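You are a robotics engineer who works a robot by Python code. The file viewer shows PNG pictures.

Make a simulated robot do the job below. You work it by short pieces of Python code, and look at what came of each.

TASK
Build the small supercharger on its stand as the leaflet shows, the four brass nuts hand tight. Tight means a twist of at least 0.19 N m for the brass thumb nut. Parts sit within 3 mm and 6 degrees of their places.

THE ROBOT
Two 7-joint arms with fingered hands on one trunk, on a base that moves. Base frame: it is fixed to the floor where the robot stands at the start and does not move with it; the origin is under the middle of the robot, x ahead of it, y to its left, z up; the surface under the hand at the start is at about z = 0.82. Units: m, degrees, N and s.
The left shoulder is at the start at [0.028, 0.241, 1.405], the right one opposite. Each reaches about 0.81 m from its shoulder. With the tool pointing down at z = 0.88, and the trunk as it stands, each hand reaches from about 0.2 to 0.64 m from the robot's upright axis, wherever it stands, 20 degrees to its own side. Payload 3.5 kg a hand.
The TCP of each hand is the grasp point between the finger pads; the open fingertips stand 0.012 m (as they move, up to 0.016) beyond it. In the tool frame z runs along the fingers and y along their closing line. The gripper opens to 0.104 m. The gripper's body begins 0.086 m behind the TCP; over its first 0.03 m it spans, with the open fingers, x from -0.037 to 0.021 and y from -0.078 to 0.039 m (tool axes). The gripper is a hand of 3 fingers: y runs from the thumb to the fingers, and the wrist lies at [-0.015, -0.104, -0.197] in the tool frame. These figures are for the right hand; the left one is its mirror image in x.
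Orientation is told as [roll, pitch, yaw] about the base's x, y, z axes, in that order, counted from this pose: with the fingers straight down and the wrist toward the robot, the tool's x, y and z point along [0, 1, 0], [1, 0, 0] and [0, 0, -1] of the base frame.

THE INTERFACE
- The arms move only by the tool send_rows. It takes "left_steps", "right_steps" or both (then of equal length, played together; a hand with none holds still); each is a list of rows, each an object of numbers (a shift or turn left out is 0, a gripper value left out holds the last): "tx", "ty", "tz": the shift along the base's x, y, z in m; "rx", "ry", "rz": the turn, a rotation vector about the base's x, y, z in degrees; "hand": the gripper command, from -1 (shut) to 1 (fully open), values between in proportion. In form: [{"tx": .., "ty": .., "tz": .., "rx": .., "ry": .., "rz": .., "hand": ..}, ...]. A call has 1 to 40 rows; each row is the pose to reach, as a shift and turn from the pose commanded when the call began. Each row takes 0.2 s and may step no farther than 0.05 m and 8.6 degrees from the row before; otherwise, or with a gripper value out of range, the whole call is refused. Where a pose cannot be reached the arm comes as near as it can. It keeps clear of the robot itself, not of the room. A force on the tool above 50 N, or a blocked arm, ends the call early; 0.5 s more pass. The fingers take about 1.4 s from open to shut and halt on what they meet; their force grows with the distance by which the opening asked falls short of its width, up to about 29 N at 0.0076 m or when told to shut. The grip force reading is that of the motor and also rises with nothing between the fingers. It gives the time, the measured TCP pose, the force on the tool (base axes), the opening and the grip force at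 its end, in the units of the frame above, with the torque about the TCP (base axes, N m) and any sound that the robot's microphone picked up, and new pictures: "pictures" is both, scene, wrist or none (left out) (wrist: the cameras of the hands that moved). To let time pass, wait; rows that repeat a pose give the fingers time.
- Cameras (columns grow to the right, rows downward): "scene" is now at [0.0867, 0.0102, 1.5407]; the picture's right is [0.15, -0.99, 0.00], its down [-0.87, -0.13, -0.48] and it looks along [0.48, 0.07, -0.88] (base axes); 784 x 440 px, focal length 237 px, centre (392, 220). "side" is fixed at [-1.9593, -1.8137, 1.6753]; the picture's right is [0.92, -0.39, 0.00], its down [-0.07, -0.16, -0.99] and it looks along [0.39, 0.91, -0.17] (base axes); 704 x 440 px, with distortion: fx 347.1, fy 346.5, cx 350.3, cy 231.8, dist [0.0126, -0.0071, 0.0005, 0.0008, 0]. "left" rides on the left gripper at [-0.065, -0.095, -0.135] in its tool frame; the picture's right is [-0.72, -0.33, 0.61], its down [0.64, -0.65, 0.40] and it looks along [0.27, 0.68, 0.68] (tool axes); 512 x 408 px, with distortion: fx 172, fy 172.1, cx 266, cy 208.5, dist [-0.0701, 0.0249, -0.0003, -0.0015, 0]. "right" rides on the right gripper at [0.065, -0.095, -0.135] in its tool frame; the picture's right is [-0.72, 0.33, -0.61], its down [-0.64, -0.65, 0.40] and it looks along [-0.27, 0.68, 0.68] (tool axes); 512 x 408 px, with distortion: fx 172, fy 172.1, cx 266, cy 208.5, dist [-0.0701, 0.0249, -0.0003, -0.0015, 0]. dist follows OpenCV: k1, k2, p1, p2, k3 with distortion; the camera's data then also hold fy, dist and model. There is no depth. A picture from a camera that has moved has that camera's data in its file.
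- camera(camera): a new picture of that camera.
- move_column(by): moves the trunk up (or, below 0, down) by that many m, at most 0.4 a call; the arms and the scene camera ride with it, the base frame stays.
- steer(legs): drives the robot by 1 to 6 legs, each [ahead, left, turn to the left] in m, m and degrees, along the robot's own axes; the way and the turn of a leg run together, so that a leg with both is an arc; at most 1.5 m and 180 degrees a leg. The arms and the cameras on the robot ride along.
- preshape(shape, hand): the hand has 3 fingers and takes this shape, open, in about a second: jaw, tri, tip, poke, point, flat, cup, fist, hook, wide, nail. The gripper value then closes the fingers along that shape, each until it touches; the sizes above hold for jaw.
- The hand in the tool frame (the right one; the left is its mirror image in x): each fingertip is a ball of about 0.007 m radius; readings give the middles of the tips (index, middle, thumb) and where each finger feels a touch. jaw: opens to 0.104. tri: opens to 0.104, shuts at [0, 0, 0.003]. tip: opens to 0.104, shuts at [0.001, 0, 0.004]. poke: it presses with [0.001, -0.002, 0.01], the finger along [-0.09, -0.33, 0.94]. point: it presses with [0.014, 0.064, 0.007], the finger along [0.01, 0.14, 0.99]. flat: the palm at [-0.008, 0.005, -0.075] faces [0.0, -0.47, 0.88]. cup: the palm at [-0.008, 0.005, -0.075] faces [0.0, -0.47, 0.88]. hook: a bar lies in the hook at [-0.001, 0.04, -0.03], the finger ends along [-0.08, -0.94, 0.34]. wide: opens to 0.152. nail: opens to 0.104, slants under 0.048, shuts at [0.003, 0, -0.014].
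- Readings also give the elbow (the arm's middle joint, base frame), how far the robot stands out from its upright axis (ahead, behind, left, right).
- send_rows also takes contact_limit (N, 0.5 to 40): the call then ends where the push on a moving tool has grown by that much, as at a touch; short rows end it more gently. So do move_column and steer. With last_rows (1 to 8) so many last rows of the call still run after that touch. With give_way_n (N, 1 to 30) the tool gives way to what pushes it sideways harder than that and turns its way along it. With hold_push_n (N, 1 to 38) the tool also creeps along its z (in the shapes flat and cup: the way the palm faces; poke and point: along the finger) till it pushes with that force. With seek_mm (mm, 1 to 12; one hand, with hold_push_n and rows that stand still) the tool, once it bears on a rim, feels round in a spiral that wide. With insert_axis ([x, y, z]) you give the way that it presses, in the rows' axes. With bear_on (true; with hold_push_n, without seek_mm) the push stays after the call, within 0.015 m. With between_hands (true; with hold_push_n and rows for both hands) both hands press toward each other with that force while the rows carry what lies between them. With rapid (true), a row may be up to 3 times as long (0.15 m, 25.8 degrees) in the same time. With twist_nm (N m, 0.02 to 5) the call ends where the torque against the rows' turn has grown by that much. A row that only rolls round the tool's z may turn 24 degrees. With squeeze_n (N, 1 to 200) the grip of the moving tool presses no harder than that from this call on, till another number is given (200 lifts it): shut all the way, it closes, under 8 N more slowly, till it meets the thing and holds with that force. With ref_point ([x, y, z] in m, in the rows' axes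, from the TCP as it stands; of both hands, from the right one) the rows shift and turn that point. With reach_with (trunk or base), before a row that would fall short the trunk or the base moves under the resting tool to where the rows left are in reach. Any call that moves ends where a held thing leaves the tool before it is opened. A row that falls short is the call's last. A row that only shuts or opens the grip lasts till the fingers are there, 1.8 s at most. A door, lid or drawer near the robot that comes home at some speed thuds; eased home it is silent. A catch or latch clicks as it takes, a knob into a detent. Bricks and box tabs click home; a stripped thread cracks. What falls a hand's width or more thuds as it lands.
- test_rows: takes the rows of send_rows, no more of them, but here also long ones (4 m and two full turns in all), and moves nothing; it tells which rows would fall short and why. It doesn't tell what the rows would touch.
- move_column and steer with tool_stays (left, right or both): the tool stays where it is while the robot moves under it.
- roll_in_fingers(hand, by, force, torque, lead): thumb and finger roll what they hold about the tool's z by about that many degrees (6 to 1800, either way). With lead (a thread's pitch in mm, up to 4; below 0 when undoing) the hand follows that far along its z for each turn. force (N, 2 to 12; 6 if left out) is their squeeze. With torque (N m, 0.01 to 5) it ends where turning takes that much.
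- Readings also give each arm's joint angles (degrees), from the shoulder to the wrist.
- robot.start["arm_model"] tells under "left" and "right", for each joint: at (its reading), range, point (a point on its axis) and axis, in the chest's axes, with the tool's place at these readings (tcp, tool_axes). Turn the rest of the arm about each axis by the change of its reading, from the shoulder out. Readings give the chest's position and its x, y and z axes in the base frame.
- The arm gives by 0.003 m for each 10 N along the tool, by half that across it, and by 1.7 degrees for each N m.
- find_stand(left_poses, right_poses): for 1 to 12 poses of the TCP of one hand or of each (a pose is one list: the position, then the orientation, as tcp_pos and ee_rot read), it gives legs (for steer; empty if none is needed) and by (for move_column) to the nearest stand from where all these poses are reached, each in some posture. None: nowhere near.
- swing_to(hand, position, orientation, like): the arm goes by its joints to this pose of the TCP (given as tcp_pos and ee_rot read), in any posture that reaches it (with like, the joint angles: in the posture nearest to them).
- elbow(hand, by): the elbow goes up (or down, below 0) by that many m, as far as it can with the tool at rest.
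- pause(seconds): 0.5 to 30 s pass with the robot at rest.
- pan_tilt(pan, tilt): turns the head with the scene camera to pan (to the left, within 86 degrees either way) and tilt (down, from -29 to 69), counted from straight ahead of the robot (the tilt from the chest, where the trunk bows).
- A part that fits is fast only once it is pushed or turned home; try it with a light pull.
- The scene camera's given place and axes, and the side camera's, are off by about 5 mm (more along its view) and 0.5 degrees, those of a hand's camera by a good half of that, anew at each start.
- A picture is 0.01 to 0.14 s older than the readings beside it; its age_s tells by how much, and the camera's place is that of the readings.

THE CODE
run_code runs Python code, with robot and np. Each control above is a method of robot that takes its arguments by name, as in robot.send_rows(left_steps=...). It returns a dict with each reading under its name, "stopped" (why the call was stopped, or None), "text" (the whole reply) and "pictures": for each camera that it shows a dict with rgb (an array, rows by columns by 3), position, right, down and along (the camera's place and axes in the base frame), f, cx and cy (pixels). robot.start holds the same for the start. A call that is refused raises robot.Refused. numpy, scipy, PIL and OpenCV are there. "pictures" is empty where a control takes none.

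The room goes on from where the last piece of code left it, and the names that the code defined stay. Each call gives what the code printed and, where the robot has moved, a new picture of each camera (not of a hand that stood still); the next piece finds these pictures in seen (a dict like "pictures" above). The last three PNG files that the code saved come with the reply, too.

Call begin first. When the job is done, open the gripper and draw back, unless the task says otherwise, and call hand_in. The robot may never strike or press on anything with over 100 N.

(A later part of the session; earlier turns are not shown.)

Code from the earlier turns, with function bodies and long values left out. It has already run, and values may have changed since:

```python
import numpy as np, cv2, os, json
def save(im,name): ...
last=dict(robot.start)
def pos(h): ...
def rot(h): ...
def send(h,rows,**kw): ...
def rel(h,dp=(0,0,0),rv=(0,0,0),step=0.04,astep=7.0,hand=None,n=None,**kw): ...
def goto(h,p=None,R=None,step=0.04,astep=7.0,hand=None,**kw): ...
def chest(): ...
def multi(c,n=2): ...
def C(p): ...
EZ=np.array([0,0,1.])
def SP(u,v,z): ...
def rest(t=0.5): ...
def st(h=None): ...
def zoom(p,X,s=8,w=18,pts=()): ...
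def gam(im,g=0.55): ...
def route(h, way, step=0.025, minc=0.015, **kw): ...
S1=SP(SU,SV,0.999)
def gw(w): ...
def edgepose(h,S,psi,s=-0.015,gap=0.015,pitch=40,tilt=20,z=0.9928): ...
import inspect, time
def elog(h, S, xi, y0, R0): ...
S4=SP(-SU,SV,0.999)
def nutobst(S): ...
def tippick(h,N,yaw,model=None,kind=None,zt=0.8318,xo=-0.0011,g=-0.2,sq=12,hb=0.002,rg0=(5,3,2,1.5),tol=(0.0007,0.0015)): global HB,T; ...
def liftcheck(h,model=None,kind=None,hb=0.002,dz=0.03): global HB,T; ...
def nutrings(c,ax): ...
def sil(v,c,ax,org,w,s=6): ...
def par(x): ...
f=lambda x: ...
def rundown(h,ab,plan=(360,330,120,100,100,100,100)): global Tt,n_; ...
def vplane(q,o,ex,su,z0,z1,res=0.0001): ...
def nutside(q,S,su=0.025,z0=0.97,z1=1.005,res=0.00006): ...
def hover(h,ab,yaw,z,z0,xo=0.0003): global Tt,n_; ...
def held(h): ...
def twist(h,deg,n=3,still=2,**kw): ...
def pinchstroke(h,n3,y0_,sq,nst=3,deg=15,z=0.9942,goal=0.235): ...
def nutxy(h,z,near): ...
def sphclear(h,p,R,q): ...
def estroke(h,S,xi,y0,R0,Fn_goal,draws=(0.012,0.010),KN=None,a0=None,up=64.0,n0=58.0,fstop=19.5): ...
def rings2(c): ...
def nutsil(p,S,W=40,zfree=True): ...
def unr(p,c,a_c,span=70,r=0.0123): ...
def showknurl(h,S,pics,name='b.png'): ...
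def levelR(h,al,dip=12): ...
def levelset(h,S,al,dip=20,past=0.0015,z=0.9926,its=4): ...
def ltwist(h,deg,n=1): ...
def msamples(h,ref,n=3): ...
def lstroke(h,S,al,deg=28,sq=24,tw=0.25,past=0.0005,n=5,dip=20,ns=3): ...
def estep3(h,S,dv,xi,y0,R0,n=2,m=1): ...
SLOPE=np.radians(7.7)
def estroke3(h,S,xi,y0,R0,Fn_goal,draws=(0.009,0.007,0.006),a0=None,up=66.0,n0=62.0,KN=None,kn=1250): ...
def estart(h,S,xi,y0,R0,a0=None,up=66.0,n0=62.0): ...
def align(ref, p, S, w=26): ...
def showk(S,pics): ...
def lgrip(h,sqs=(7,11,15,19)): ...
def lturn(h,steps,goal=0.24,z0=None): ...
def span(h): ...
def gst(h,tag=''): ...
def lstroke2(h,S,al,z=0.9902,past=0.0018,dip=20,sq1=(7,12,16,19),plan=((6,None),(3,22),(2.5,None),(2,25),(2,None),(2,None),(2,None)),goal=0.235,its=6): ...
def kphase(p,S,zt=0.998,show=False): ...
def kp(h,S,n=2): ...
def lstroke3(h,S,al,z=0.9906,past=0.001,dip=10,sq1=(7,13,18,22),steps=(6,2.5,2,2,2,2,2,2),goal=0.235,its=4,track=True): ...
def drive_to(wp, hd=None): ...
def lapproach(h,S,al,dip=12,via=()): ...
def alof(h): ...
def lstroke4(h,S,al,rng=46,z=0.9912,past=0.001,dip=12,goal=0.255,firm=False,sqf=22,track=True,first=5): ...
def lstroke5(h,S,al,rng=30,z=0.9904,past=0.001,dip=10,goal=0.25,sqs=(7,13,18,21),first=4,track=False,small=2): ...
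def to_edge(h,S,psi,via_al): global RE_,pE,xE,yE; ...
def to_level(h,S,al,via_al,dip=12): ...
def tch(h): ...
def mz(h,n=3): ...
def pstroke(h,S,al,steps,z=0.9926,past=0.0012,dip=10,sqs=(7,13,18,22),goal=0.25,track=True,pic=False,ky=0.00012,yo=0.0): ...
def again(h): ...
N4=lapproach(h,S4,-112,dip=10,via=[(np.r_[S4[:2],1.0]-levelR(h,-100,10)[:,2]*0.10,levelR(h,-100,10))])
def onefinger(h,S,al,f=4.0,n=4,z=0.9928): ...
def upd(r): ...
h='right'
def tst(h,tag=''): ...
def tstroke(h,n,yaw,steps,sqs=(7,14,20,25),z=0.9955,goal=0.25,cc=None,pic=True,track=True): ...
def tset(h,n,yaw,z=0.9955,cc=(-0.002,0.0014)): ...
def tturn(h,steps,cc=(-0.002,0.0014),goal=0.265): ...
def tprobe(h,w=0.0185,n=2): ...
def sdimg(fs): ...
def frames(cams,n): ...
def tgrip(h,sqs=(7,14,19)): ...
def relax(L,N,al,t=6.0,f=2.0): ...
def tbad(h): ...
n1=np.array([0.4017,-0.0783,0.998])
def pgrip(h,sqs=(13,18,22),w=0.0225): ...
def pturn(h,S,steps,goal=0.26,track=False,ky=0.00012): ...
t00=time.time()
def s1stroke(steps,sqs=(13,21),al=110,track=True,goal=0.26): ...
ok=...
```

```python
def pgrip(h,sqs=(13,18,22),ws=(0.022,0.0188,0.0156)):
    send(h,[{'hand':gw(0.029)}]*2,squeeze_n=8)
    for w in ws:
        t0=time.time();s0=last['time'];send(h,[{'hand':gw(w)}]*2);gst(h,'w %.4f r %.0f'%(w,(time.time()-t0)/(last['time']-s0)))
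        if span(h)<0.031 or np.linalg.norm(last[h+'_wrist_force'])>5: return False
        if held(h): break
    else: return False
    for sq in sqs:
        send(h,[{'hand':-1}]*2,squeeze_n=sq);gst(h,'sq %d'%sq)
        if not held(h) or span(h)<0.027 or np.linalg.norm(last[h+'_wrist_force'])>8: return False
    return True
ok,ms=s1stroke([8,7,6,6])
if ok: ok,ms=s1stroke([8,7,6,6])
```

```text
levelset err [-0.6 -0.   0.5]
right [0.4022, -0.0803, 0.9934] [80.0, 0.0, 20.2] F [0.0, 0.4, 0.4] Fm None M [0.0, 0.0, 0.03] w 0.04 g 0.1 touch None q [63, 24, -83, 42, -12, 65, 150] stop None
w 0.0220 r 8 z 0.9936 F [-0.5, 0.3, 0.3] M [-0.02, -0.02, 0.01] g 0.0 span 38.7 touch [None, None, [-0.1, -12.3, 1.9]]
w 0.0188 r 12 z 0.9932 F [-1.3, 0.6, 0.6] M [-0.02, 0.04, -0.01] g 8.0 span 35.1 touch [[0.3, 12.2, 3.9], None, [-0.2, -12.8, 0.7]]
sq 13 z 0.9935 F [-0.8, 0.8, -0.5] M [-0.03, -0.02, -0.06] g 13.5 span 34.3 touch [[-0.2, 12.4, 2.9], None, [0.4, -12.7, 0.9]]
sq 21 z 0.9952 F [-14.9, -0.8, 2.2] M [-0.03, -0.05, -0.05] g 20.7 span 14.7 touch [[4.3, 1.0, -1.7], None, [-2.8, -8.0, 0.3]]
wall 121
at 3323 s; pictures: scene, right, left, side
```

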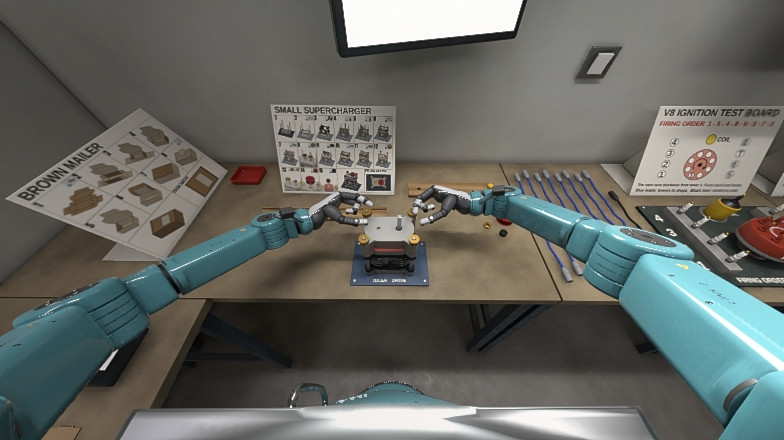

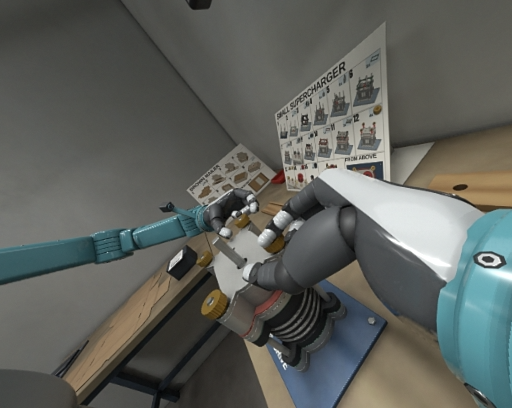

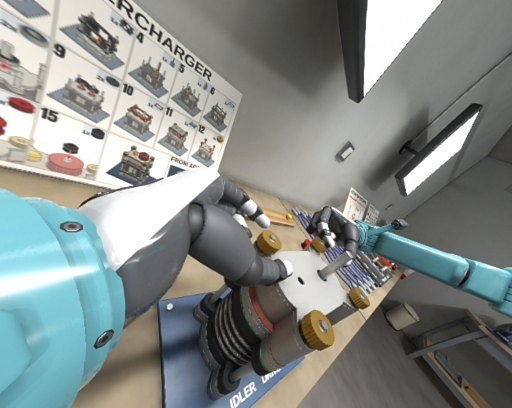

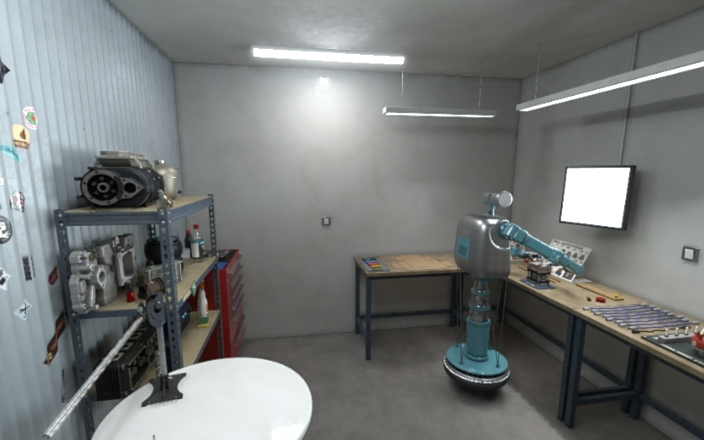

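```python
rest(0.5);st('right');st('left');print(last['robot x, y, heading'],chest()[0]);print(last['right_fingertips'],last['right_mean force'])
print('nut in hand',rot(h).T@(np.r_[n1[:2],0.993]-pos(h))*1000)
pr=multi('right',2);pl=multi('left',2)
save(np.hstack([gam(zoom(C(pr),np.r_[n1[:2],0.993],s=8,w=45),0.7),gam(zoom(C(pl),np.r_[n1[:2],0.993],s=12,w=30),0.7)]),'a.png')
print(last['text'])
```

```text
right [0.3884, -0.085, 1.0006] [80.6, -0.6, 21.3] F [-30.9, -15.6, 15.7] Fm [-30.26, -14.69, 16.13] M [0.05, -0.04, 0.03] w 0.0276 g 0.1 touch [[-0.0019, 0.009, 0.003], None, None] q [62, 26, -83, 46, -12, 65, 150] stop None
left [0.4269, 0.0359, 0.9949] [-79.6, -0.3, -22.0] F [0.6, 0.6, -0.4] Fm [0.19, 0.08, -0.03] M [0.0, -0.01, 0.06] w 0.043 g 0.0 touch None q [46, 39, -67, 78, -18, 26, 153] stop None
[-0.0853, 0.0898, -12.5] [-0.0687  0.0845  1.2857]
[[0.0037, 0.0043, -0.0016], [-0.0091, -0.0034, -0.047], [-0.0004, -0.029, 0.0022]] [-30.26, -14.69, 16.13]
nut in hand [-7.4202 14.7449  2.6587]
time: 3325.5
left_tcp_pos: [0.4269, 0.0359, 0.9949]
left_ee_rot: [-79.6, -0.3, -22.0]
left_wrist_force: [0.6, 0.6, -0.4]
left_mean force: [0.19, 0.08, -0.03]
left_moment: [0.0, -0.01, 0.06]
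left_width: 0.043
left_finger_force: 0.0
left_shape: tip
left_fingertips: [[0.0004, 0.0297, 0.0048], [0.0079, -0.0031, -0.0464], [0.0008, -0.0293, 0.0029]]
left_joint angles: [46.3, 38.9, -67.1, 78.2, -18.1, 26.0, 152.9]
left_elbow: [0.2168, 0.441, 1.1031]
right_tcp_pos: [0.3884, -0.085, 1.0006]
right_ee_rot: [80.6, -0.6, 21.3]
right_wrist_force: [-30.9, -15.6, 15.7]
right_mean force: [-30.26, -14.69, 16.13]
right_moment: [0.05, -0.04, 0.03]
right_width: 0.0276
right_finger_force: 0.1
right_shape: tip
right_fingertips: [[0.0037, 0.0043, -0.0016], [-0.0091, -0.0034, -0.047], [-0.0004, -0.029, 0.0022]]
right_touch: [[-0.0019, 0.009, 0.003], -, -]
right_joint angles: [62.5, 26.5, -82.9, 45.6, -12.2, 65.0, 150.0]
right_elbow: [0.1155, -0.3129, 1.1406]
trunk travel left (down, up): [-0.38, 0.374]
robot x, y, heading: [-0.0853, 0.0898, -12.5]
stands out: [0.59, 0.24, 0.482, 0.415]
chest position: [-0.0687, 0.0845, 1.2857]
chest axes: [[0.9735, -0.218, -0.0683], [0.2187, 0.9758, 0.0022], [0.0662, -0.0171, 0.9977]]
head pan, tilt: [0.0, 50.0]
stops so far: 3, the hardest at 61 N
at 3328 s; pictures: scene, side, a.png
```

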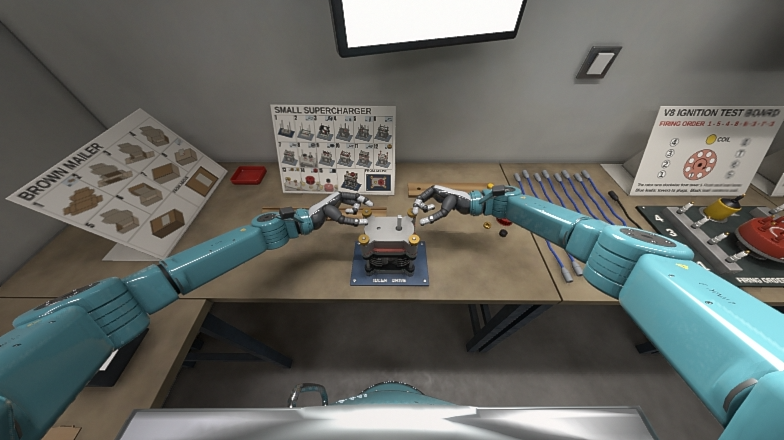

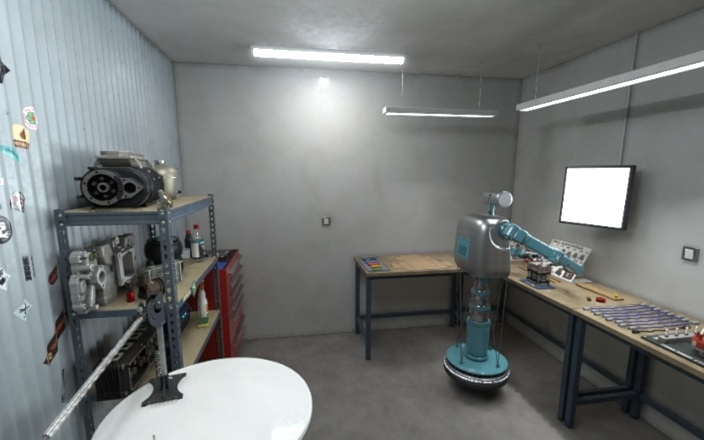

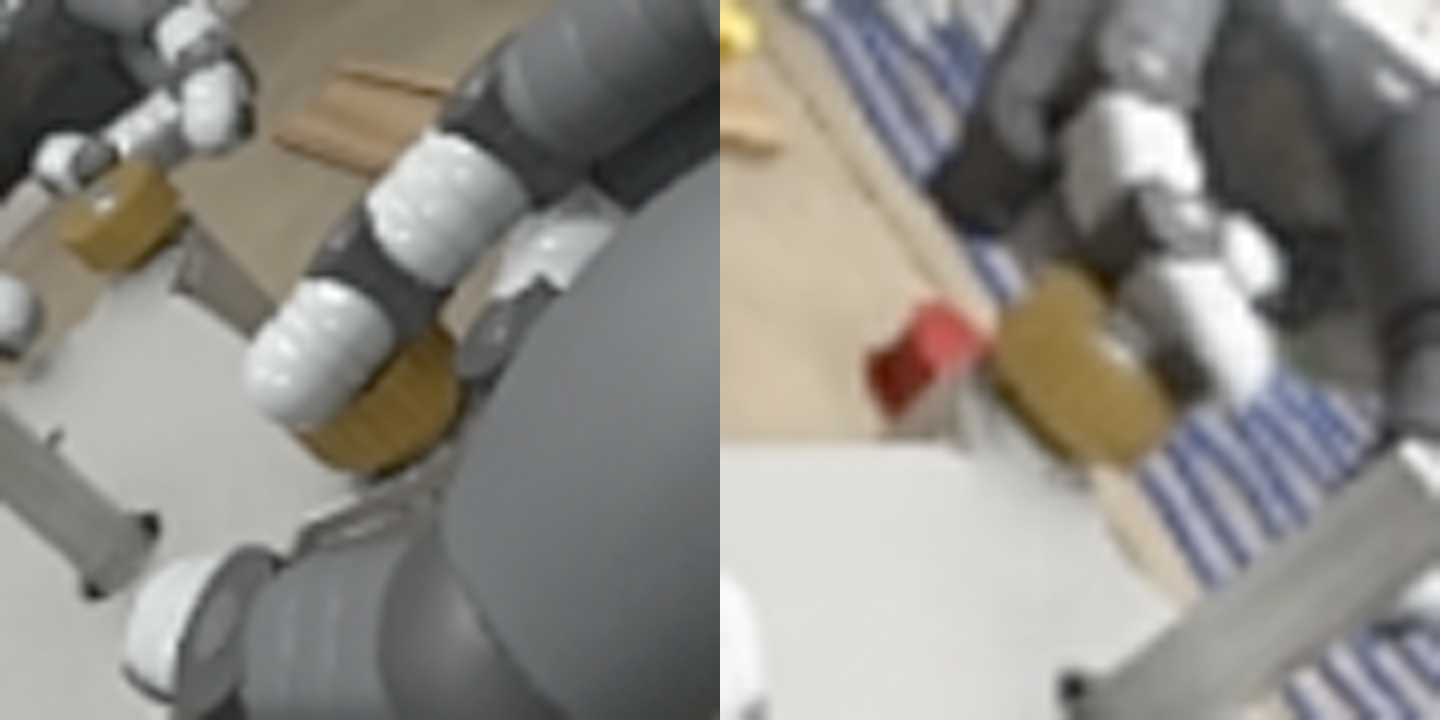

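```python
send(h,[{'tz':0.008,'hand':gw(0.030)},{'tz':0.016},{'tz':0.024}]);st(h)
send(h,[{'hand':gw(0.042)}]*2);st(h);print(last['right_fingertips'],last['robot x, y, heading'])
N1_=lapproach(h,S1,105,dip=10);print(N1_)
```

```text
right [0.4028, -0.0816, 1.0174] [80.0, -0.1, 19.9] F [0.0, 0.4, 0.3] Fm None M [0.02, -0.02, -0.01] w 0.0312 g 0.0 touch None q [64, 28, -83, 50, -13, 61, 153] stop None
right [0.4028, -0.0814, 1.0172] [80.0, -0.1, 20.0] F [-0.1, -0.3, -0.4] Fm [0.21, -0.15, -0.2] M [0.01, 0.0, 0.0] w 0.0415 g 0.2 touch None q [64, 28, -83, 50, -13, 61, 153] stop None
[[-0.0003, 0.0293, 0.0043], [-0.0091, -0.0034, -0.047], [0.0005, -0.0289, 0.0038]] [-0.0853, 0.0898, -12.5]
worst (0.024, 'nuts', 0, array([ 0.408, -0.101,  1.009]))
right [0.4144, -0.1216, 1.0014] [80.0, -0.1, 15.1] F [0.3, -0.5, 0.1] Fm None M [-0.03, -0.05, 0.03] w 0.0415 g 0.1 touch None q [63, 28, -81, 41, -11, 65, 150] stop None
pos [ 0.4    -0.0793  0.998 ] yaw 90.00 tilt(x,y) 0.00 0.00 uv [59.1 41.1] n [49] mad 0.36 sd [0.25 0.27]
nominal [ 0.4016 -0.0786  0.999 ]
[ 0.4    -0.0793  0.998 ]
at 3334 s; pictures: scene, right, left, side, a.png
```

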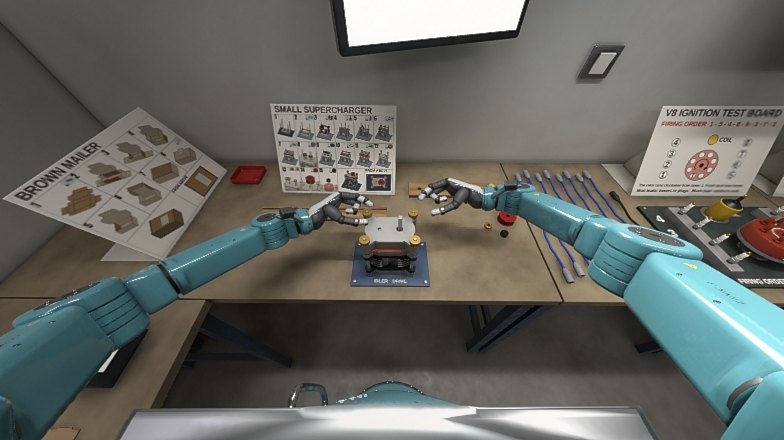

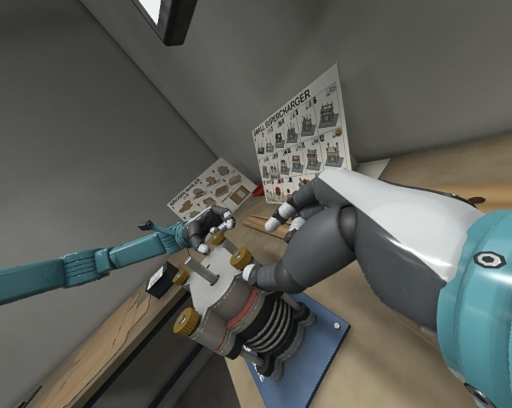

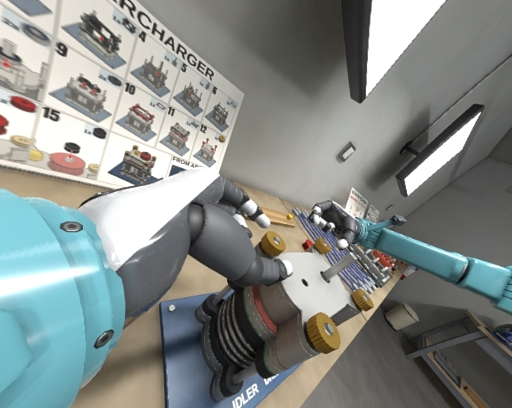

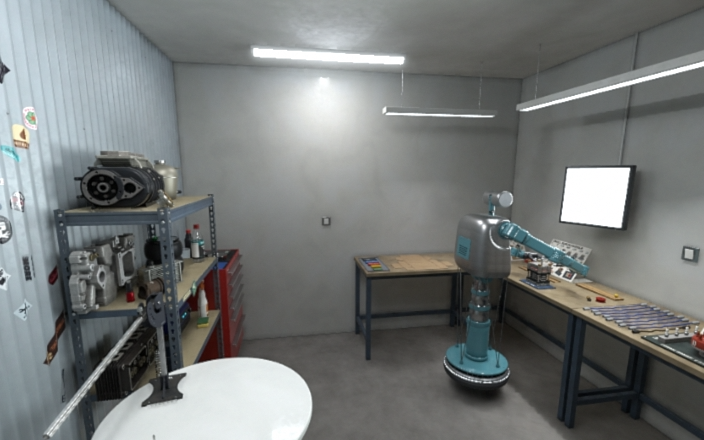

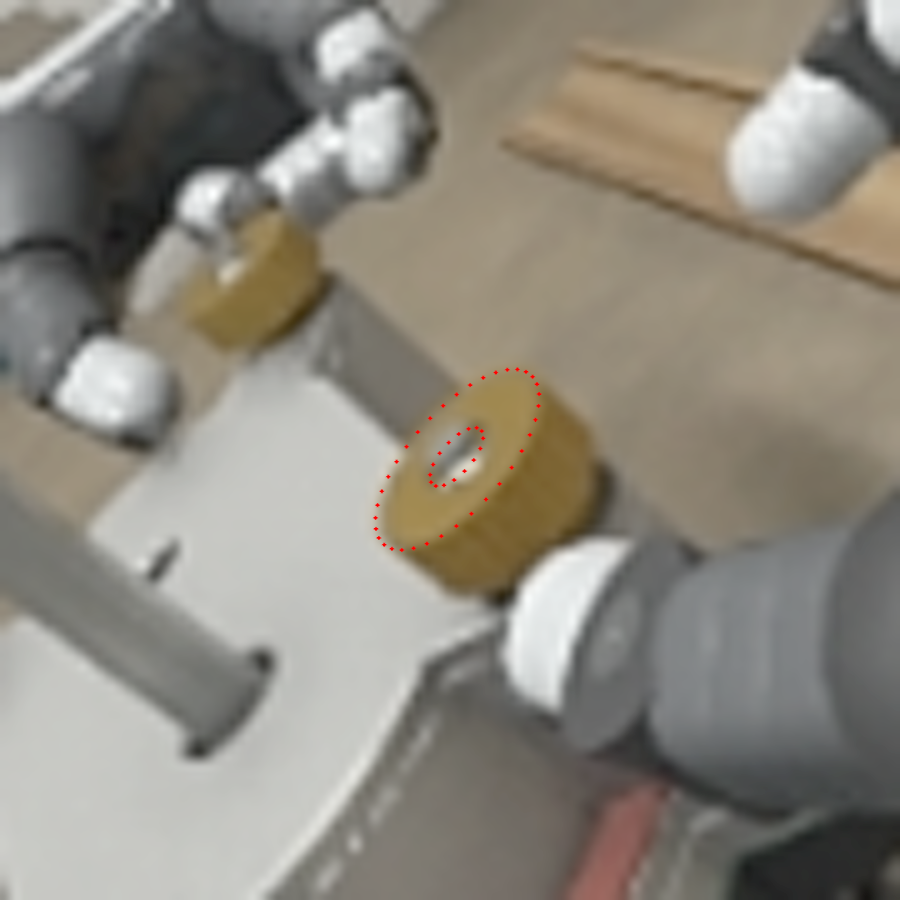

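```python
n1=np.array([0.4012,-0.0786,0.998])
def pgrip(h,sqs=(14,),ws=(0.022,0.0188),wf=0.0155):
    send(h,[{'hand':gw(0.029)}]*2,squeeze_n=8)
    for w in ws:
        t0=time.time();s0=last['time'];send(h,[{'hand':gw(w)}]*2);gst(h,'w %.4f r %.0f'%(w,(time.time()-t0)/(last['time']-s0)))
        if span(h)<0.031 or np.linalg.norm(last[h+'_wrist_force'])>5: return False
        if held(h): break
    else: return False
    for sq in sqs:
        send(h,[{'hand':gw(wf)}],squeeze_n=sq);gst(h,'sq %d'%sq)
        if not held(h) or span(h)<0.027 or np.linalg.norm(last[h+'_wrist_force'])>8: return False
    return True
def s1stroke(steps,sqs=(14,),al=109,track=True,goal=0.26,rx=0,z=0.9926):
    t00=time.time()
    if np.linalg.norm(pos(h)-n1)<0.02: again(h)
    levelset(h,n1,al,dip=10,past=0.001,z=z,its=7)
    if rx: relax('left',N4,-112,t=rx)
    ok=pgrip(h,sqs);ms=[]
    if ok: ms=pturn(h,n1,steps,track=track,goal=goal)
    send(h,[{'hand':gw(0.039)}]*2);print('wall',round(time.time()-t00),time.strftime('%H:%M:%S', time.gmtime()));return ok,ms
ok,ms=s1stroke([8,7,6,6],rx=4)
```

```text
levelset err [ 0.1  0.7 -0.3]
right [0.4017, -0.0811, 0.9941] [80.1, 0.0, 19.1] F [0.3, 0.1, -0.3] Fm None M [0.0, -0.02, -0.04] w 0.0415 g 0.1 touch None q [62, 26, -82, 45, -12, 62, 150] stop None
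levelset err [-0.9 -0.5 -0.1]
left [0.4306, 0.0364, 0.9929] [-79.8, 0.0, -21.9] F [0.6, 0.5, 0.4] Fm None M [-0.04, 0.02, 0.01] w 0.043 g 0.0 touch None q [46, 39, -67, 79, -18, 26, 153] stop None
  ratio 9.2 F [ 5.3 -0.4 -0.3] Fm [ 3.47 -1.51 -0.05] M [0.0, 0.01, 0.05] g 0.1 w 0.0425 z 0.9929 [1, None, None]
  ratio 8.7 F [ 5.2 -1.7 -0.5] Fm [ 4.22 -2.09 -0.11] M [0.0, 0.01, 0.02] g 0.0 w 0.0435 z 0.9928 [1, None, None]
w 0.0220 r 27 z 0.9927 F [3.0, -5.8, 0.1] M [0.09, 0.05, 0.11] g 7.6 span 30.7 touch []
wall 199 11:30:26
at 3355 s; pictures: scene, right, side
```

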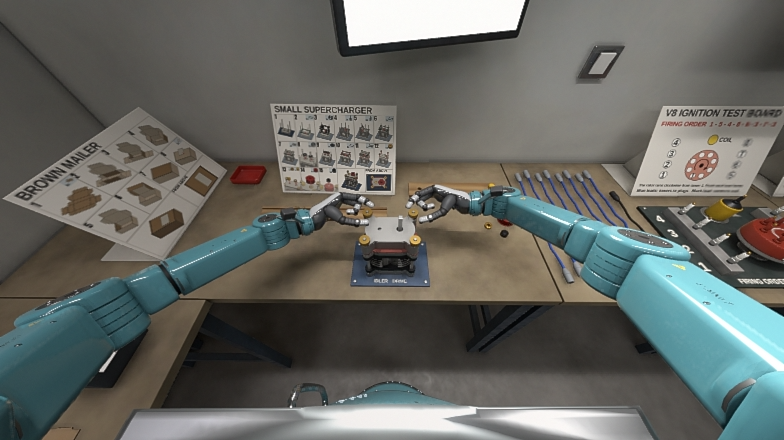

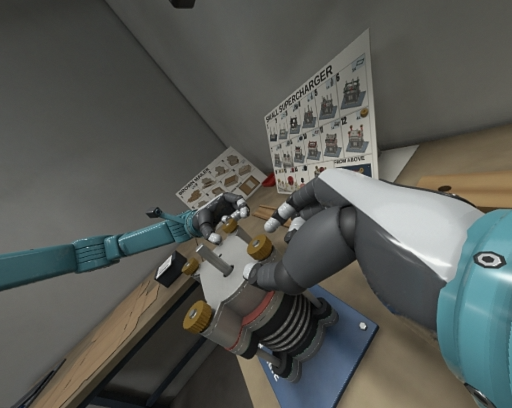

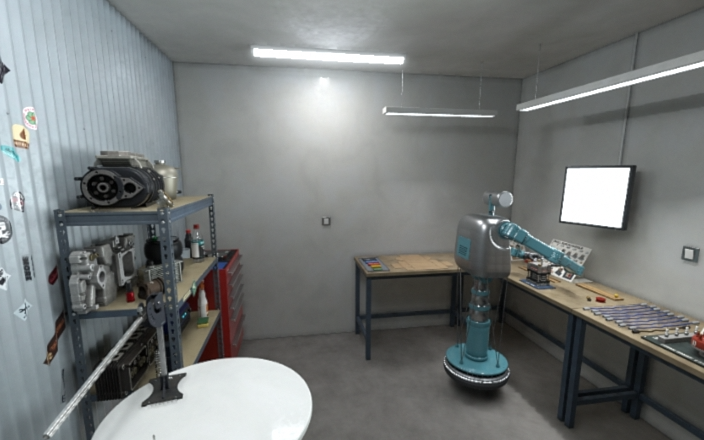

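```python
rel('left',-rot('left')[:,2]*0.05,step=0.02)
rel(h,-rot(h)[:,2]*0.04,step=0.02)
pE,RE_,xE,yE=edgepose(h,S1,32,s=-0.015,gap=0.05)
ok=route(h,[(SP(0.17,0.05,1.02),levelR(h,75,20))],step=0.03,minc=0.015)
upd(robot.preshape(shape='jaw',hand=h));send(h,[{'hand':gw(0.022)}]*2,squeeze_n=20)
ok=ok and route(h,[(pE-yE*0.04-xE*0.02+[0,0,0.04],levelR(h,55,35)),(pE,RE_)],step=0.03,minc=0.02)
print(ok);st(h)
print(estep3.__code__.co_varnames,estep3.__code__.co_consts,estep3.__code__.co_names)
if ok:
    goto(h,pE+xE*0.028,RE_,step=0.016)
    KP=[estart(h,S1,xE,yE,RE_,up=65.5,a0=-71.)];showk(S1,KP)
    save(gam(zoom(C(KP[0]),np.r_[S1[:2],0.99],s=7,w=55),0.7),'a.png')
```

```text
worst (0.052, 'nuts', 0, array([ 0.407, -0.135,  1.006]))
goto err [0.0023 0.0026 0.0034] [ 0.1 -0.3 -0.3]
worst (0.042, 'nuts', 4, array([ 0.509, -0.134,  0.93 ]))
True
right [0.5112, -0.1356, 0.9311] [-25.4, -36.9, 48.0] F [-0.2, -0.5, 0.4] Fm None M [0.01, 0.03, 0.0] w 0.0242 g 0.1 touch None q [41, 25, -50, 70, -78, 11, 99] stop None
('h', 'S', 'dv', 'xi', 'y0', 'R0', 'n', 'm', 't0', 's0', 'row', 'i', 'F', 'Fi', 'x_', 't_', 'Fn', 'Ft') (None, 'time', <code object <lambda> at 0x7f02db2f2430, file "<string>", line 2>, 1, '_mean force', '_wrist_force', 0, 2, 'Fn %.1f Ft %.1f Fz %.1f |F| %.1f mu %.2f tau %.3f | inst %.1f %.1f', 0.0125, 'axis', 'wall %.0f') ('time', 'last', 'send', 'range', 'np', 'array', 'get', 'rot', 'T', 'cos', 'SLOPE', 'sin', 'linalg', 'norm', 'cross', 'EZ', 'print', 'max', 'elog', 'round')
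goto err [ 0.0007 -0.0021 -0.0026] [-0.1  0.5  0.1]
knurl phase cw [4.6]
at 3369 s; pictures: scene, right, left, side, b.png, a.png
```

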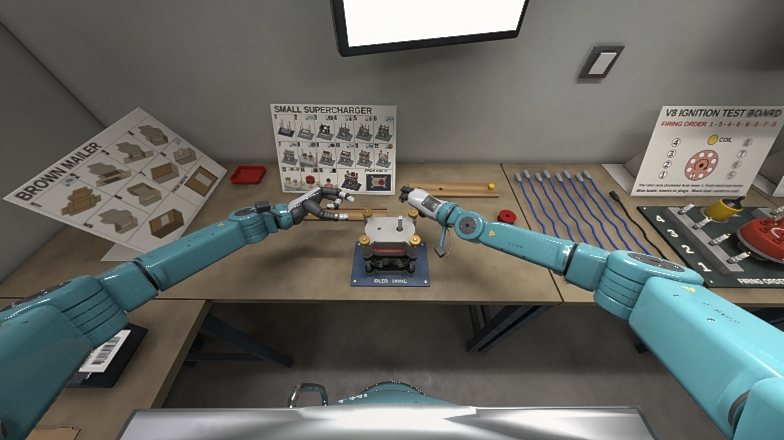

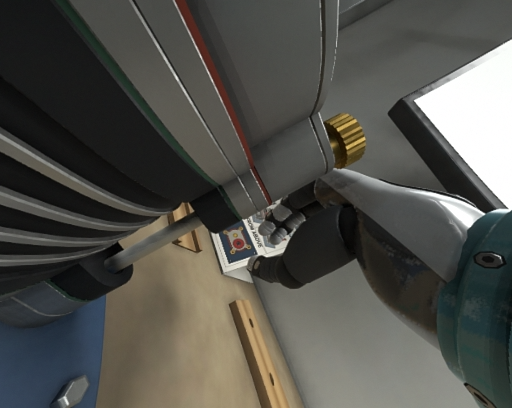

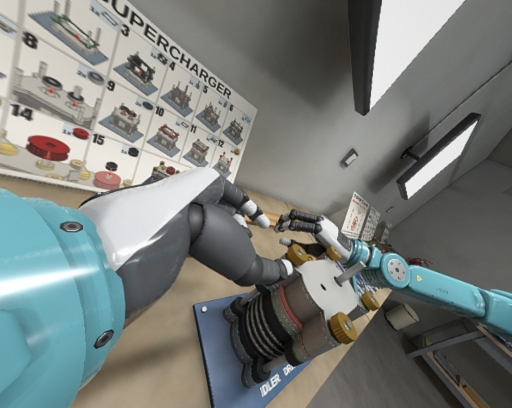

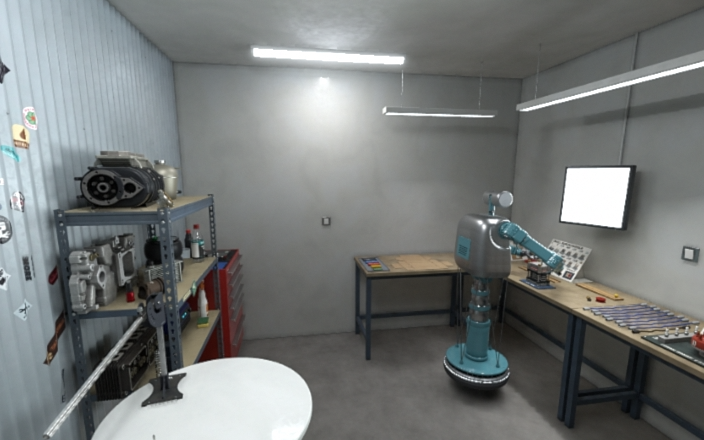

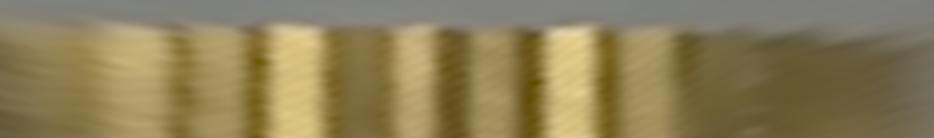

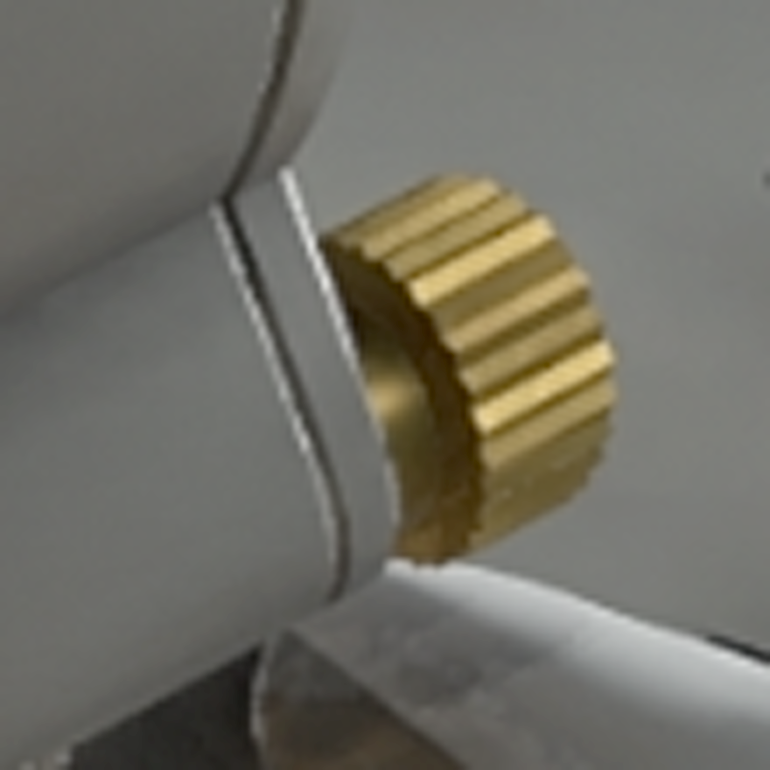

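```python
def estroke4(h,S,goal,push=0.007,up=65.5,a0=-71.,kn=1600,aend=-50):
    xi,y0,R0=xE,yE,RE_
    nn=xi*np.cos(SLOPE)-y0*np.sin(SLOPE);tt=np.cross(EZ,-nn);res=[]
    d=0.010
    for i in range(4):
        Fn,Ft,Fz,dev=estep3(h,S,nn*d,xi,y0,R0)
        if Fn>2.5 or last['stopped']: break
        d=0.0025
    for i in range(4):
        if last['stopped'] or abs(Fz)>12: break
        v=elog(h,S,xi,y0,R0)
        if v[1]>aend-3: break
        dn=min(push,(goal-Fn)/kn) if i==0 else float(np.clip((goal-Fn)/kn*0.9,-0.003,0.005))
        dv=nn*dn-tt*(0.011 if i==0 else 0.009)+EZ*float(np.clip((v[2]-up)/1000*0.5,-0.0015,0.0015))
        Fn,Ft,Fz,dev=estep3(h,S,dv,xi,y0,R0);res.append((round(Fn,1),round(Ft,1)))
    if last['stopped']: rel(h,-nn*0.012,step=0.04)
    for i in range(4):
        F=np.array(last[h+'_wrist_force']);fn=max(-F@nn,0)
        if i and fn<2: break
        rel(h,-nn*min(0.045,fn/kn+0.008)+tt*max(F@tt,0)/3000,step=0.05)
    KP.append(estart(h,S,xi,y0,R0,up=up,a0=a0));print(res,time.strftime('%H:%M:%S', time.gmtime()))
estroke4(h,S1,17)
showk(S1,KP)
```

```text
Fn -0.3 Ft -0.0 Fz -0.2 |F| 0.3 mu -0.02 tau -0.000 | inst -0.1 -0.3 axis [ 56.1 -69.1  65.1] wall 1
Fn 0.7 Ft -0.4 Fz -0.2 |F| 0.8 mu -0.38 tau -0.005 | inst 1.2 0.3 axis [ 53.5 -67.2  64.9] wall 4
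Fn 2.9 Ft 0.4 Fz -1.1 |F| 3.1 mu 0.14 tau 0.005 | inst 3.4 -0.1 axis [ 53.4 -67.6  64.4] wall 7
Fn 13.3 Ft 6.2 Fz -0.4 |F| 14.6 mu 0.46 tau 0.077 | inst 12.9 5.6 axis [ 53.4 -59.6  64.9] wall 8
Fn 15.4 Ft 7.2 Fz 0.6 |F| 17.1 mu 0.47 tau 0.090 | inst 15.9 6.1 axis [ 55.2 -49.   62.7] wall 7
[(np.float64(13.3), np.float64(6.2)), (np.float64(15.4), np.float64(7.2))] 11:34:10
knurl phase cw [4.6 9.4]
at 3376 s; pictures: scene, side, b.png
```

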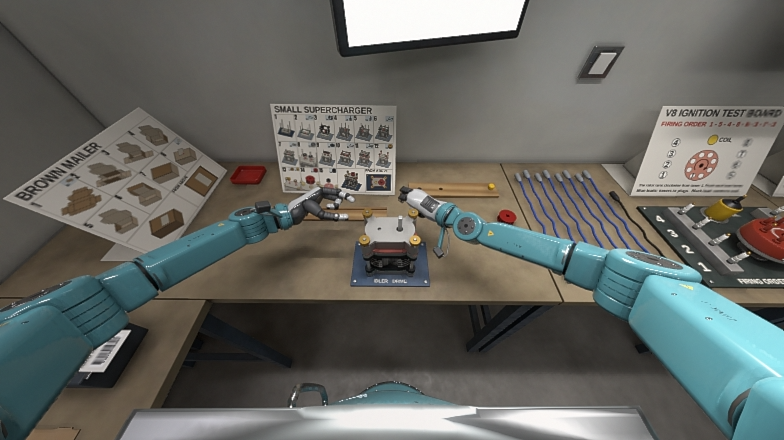

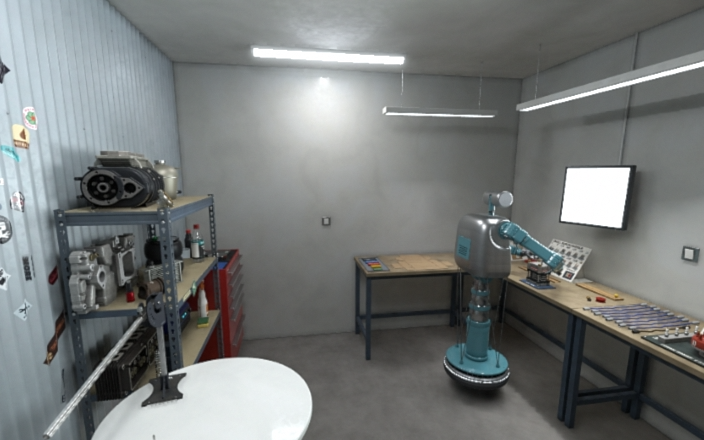

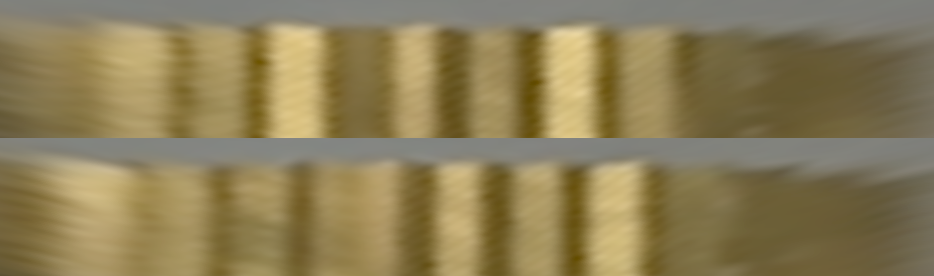

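```python
rel('right',-xE*0.02)
L='left'
send(L,[{'hand':gw(0.040)}]*2)
N4=lapproach(L,S4,-112,dip=10);N4=(N4+np.array([0.4284,0.0335,0.998]))/2
levelset(L,N4,-112,dip=10,past=0.0008,z=0.9926,its=7)
ok=pgrip(L,(14,19))
if ok: ms=pturn(L,N4,[7,6,5,4,3,3],goal=0.24,track=True)
send(L,[{'hand':gw(0.039)}]*2)
```

```text
worst (0.04, 'nuts', 0, array([0.445, 0.075, 1.001]))
left [0.444, 0.0734, 1.002] [-80.4, 0.4, -22.0] F [-0.6, 0.0, 0.2] Fm None M [-0.02, -0.01, 0.0] w 0.0418 g 0.1 touch None q [47, 43, -67, 77, -16, 31, 153] stop None
pos [0.4274 0.0326 0.998 ] yaw 90.00 tilt(x,y) 0.00 0.00 uv [-56.1  41.8] n [50] mad 0.25 sd [0.12 0.18]
nominal [0.4284 0.0343 0.999 ]
levelset err [ 0.3 -0.1 -0.3]
left [0.4287, 0.0363, 0.9929] [-79.7, 0.0, -22.0] F [-0.3, 0.3, 0.3] Fm None M [0.01, 0.01, 0.01] w 0.0418 g 0.1 touch None q [47, 39, -68, 79, -16, 26, 152] stop None
w 0.0220 r 6 z 0.9930 F [-0.2, -0.2, 0.3] M [0.0, 0.0, -0.02] g 0.1 span 37.2 touch []
w 0.0188 r 9 z 0.9927 F [-1.0, 0.5, 0.5] M [-0.01, -0.01, 0.05] g 7.3 span 33.7 touch [[-1.3, 12.3, 3.3], None, [0.0, -12.3, 2.0]]
sq 14 z 0.9927 F [-1.4, 0.4, -0.2] M [0.03, 0.0, 0.01] g 13.9 span 32.6 touch [[-0.6, 12.2, 4.1], None, [-0.7, -11.0, 2.0]]
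sq 19 z 0.9930 F [0.5, 0.3, -1.1] M [0.0, 0.0, 0.01] g 10.0 span 31.7 touch [[-1.2, 11.9, 3.6], None, [0.7, -12.7, 1.8]]
al -119.2 Mz 0.180 r 10 knurl 11.2 (amp 2.1, 29 deg seen) z 0.9921 F [0.3, -1.6, 0.4] M [-0.02, 0.0, 0.18] g 12.9 span 32.5 touch [[0.4, 12.2, 3.5], None, [-0.7, -11.7, 1.5]]
al -124.9 Mz 0.020 r 10 knurl 11.7 (amp 2.6, 31 deg seen) z 0.9927 F [-0.6, -2.1, -0.4] M [-0.01, -0.02, 0.02] g 9.6 span 32.8 touch [[-0.1, 11.9, 1.6], None, [-0.2, -11.3, 1.3]]
al -129.9 Mz 0.070 r 10 knurl 11.6 (amp 2.0, 31 deg seen) z 0.9926 F [-2.5, -2.4, 0.3] M [0.01, -0.04, 0.07] g 8.4 span 32.8 touch [[0.1, 12.3, 1.2], None, [-0.5, -12.3, -0.1]]
al -134.0 Mz 0.040 r 9 knurl 10.9 (amp 2.3, 35 deg seen) z 0.9925 F [-2.8, -2.4, 0.5] M [-0.01, 0.01, 0.04] g 6.8 span 33.4 touch [[-0.6, 11.2, 2.0], None, [0.2, -12.2, 1.8]]
al -136.9 Mz 0.050 r 10 knurl 11.4 (amp 1.8, 32 deg seen) z 0.9926 F [-2.7, -1.9, 0.1] M [0.03, -0.04, 0.05] g 6.5 span 32.2 touch [[-0.2, 10.5, 3.1], None, [0.4, -11.2, 2.4]]
al -139.8 Mz 0.050 r 9 knurl 9.5 (amp 1.2, 37 deg seen) z 0.9925 F [-1.5, 0.5, 0.6] M [0.0, -0.02, 0.05] g 3.2 span 33.5 touch [[0.1, 11.2, 2.3], None, [-0.6, -12.7, 5.0]]
[0.18 0.02 0.07 0.04 0.05 0.05]
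at 3394 s; pictures: scene, right, left, side, a.png
```

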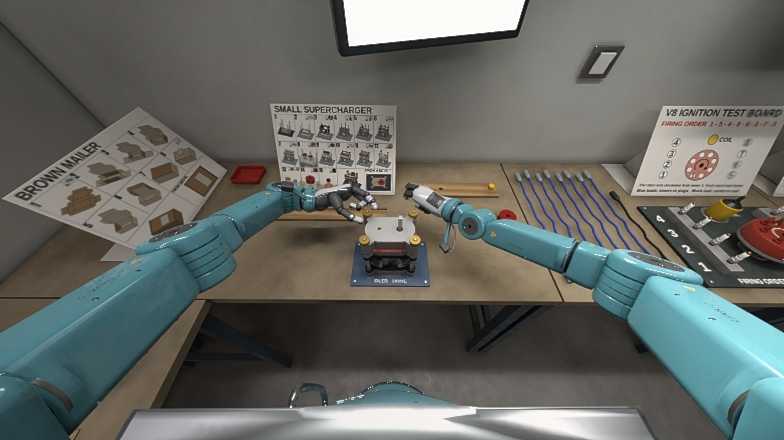

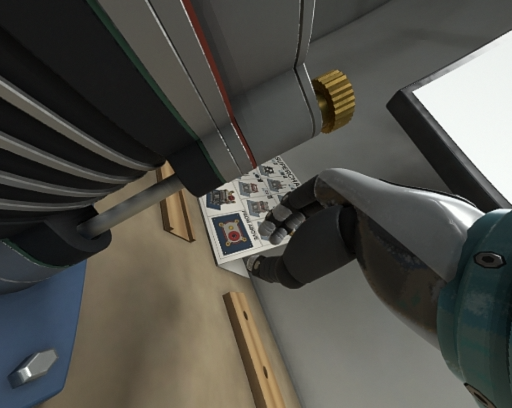

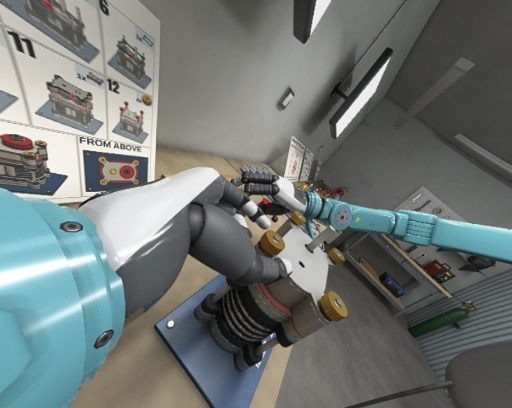

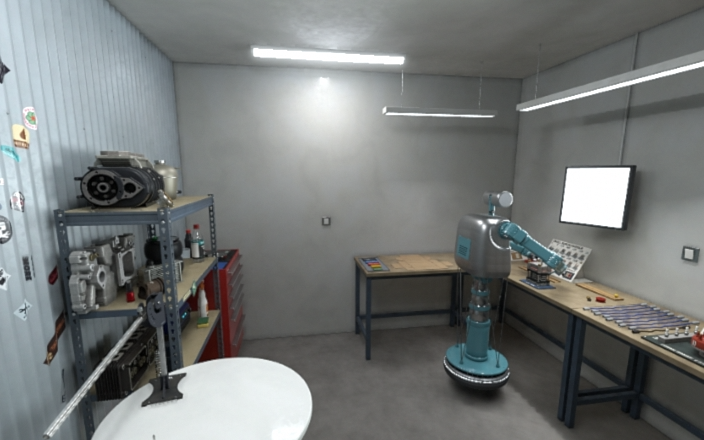

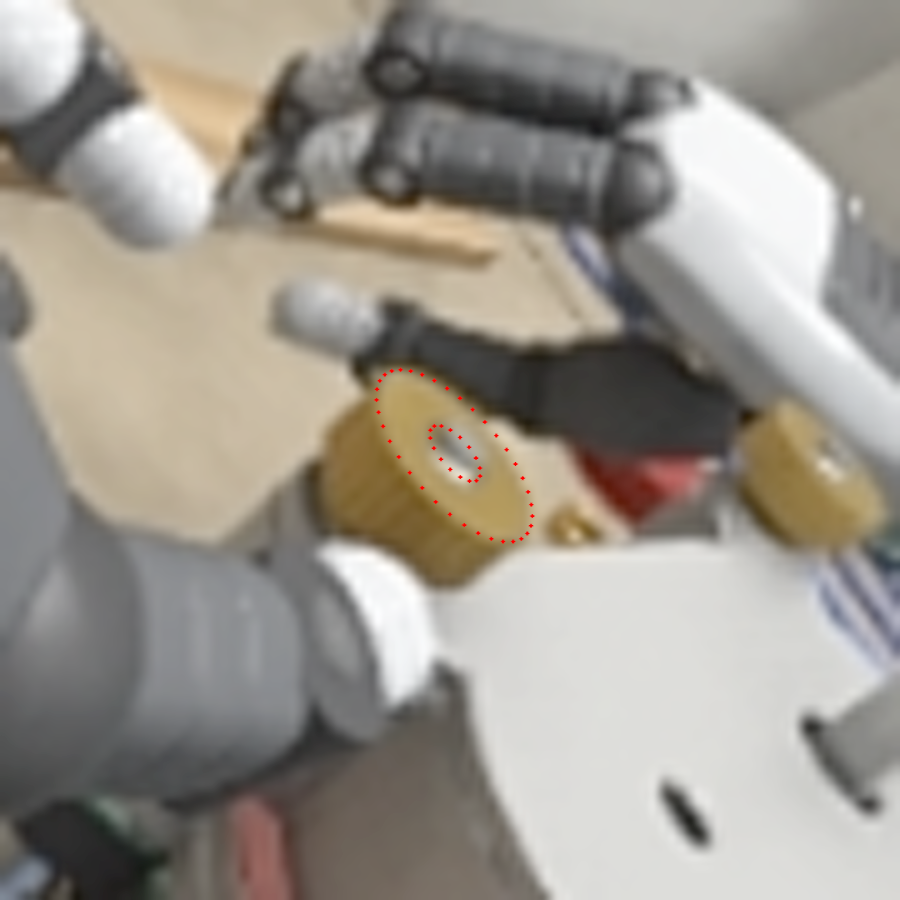

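```python
again(L)
levelset(L,N4,-112,dip=10,past=0.0008,z=0.9924,its=7)
ok=pgrip(L,(14,20),wf=0.007)
if ok: ms=pturn(L,N4,[7,6,5,4,3,3],goal=0.24,track=True)
send(L,[{'hand':gw(0.039)}]*2)
```

```text
levelset err [-0.5 -0.2 -0.4]
left [0.4297, 0.0363, 0.9933] [-80.0, 0.0, -21.8] F [0.7, 0.7, 0.0] Fm None M [0.0, 0.01, 0.01] w 0.0401 g 0.0 touch None q [47, 39, -68, 79, -16, 25, 151] stop None
w 0.0220 r 5 z 0.9933 F [-0.4, 0.2, 0.8] M [0.03, 0.04, 0.02] g 7.5 span 33.5 touch [[-1.0, 12.6, 2.9], None, [-0.3, -12.4, 2.2]]
sq 14 z 0.9935 F [-1.0, -0.6, 0.1] M [-0.01, -0.02, 0.03] g 13.9 span 32.7 touch [[0.3, 12.8, 3.9], None, [0.8, -12.2, 1.5]]
sq 20 z 0.9936 F [-0.1, 0.1, -0.2] M [-0.02, 0.02, 0.05] g 19.6 span 31.6 touch [[0.0, 12.2, 4.1], None, [-0.2, -11.3, 1.9]]
al -118.9 Mz 0.190 r 10 knurl 10.4 (amp 2.9, 32 deg seen) z 0.9934 F [0.4, 1.4, 0.3] M [0.03, 0.0, 0.19] g 20.1 span 33.2 touch [[-0.1, 11.6, 3.6], None, [-0.1, -11.8, 2.1]]
al -124.8 Mz 0.200 r 9 knurl 7.1 (amp 1.5, 23 deg seen) z 0.9937 F [0.0, 0.6, 0.8] M [0.02, 0.02, 0.2] g 20.0 span 32.5 touch [[0.0, 11.9, 3.5], None, [-0.1, -12.4, 1.8]]
al -130.1 Mz 0.080 r 9 knurl 7.5 (amp 1.9, 27 deg seen) z 0.9925 F [-3.1, 0.0, -1.1] M [0.02, 0.0, 0.08] g 20.1 span 32.5 touch [[-0.1, 11.9, 1.7], None, [0.6, -12.1, 0.6]]
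al -134.2 Mz 0.030 r 10 knurl 6.5 (amp 1.5, 29 deg seen) z 0.9927 F [-5.6, -3.1, -0.1] M [0.01, 0.04, 0.03] g 19.5 span 30.0 touch [[-0.3, 11.0, 1.0], None, [0.0, -13.1, -0.1]]
al -137.2 Mz 0.110 r 10 knurl 8.4 (amp 1.3, 27 deg seen) z 0.9931 F [-5.3, -2.7, 0.9] M [-0.02, -0.02, 0.11] g 20.1 span 29.3 touch [[-0.7, 11.3, 1.3], None, [0.9, -11.8, -1.4]]
al -140.1 Mz 0.120 r 10 knurl 8.4 (amp 0.8, 27 deg seen) z 0.9928 F [-5.5, -3.4, 0.6] M [-0.01, -0.03, 0.12] g 19.8 span 28.7 touch [[0.0, 11.3, 2.2], None, [0.2, -12.1, -1.4]]
[0.19 0.2  0.08 0.03 0.11 0.12]
at 3409 s; pictures: scene, left, side
```

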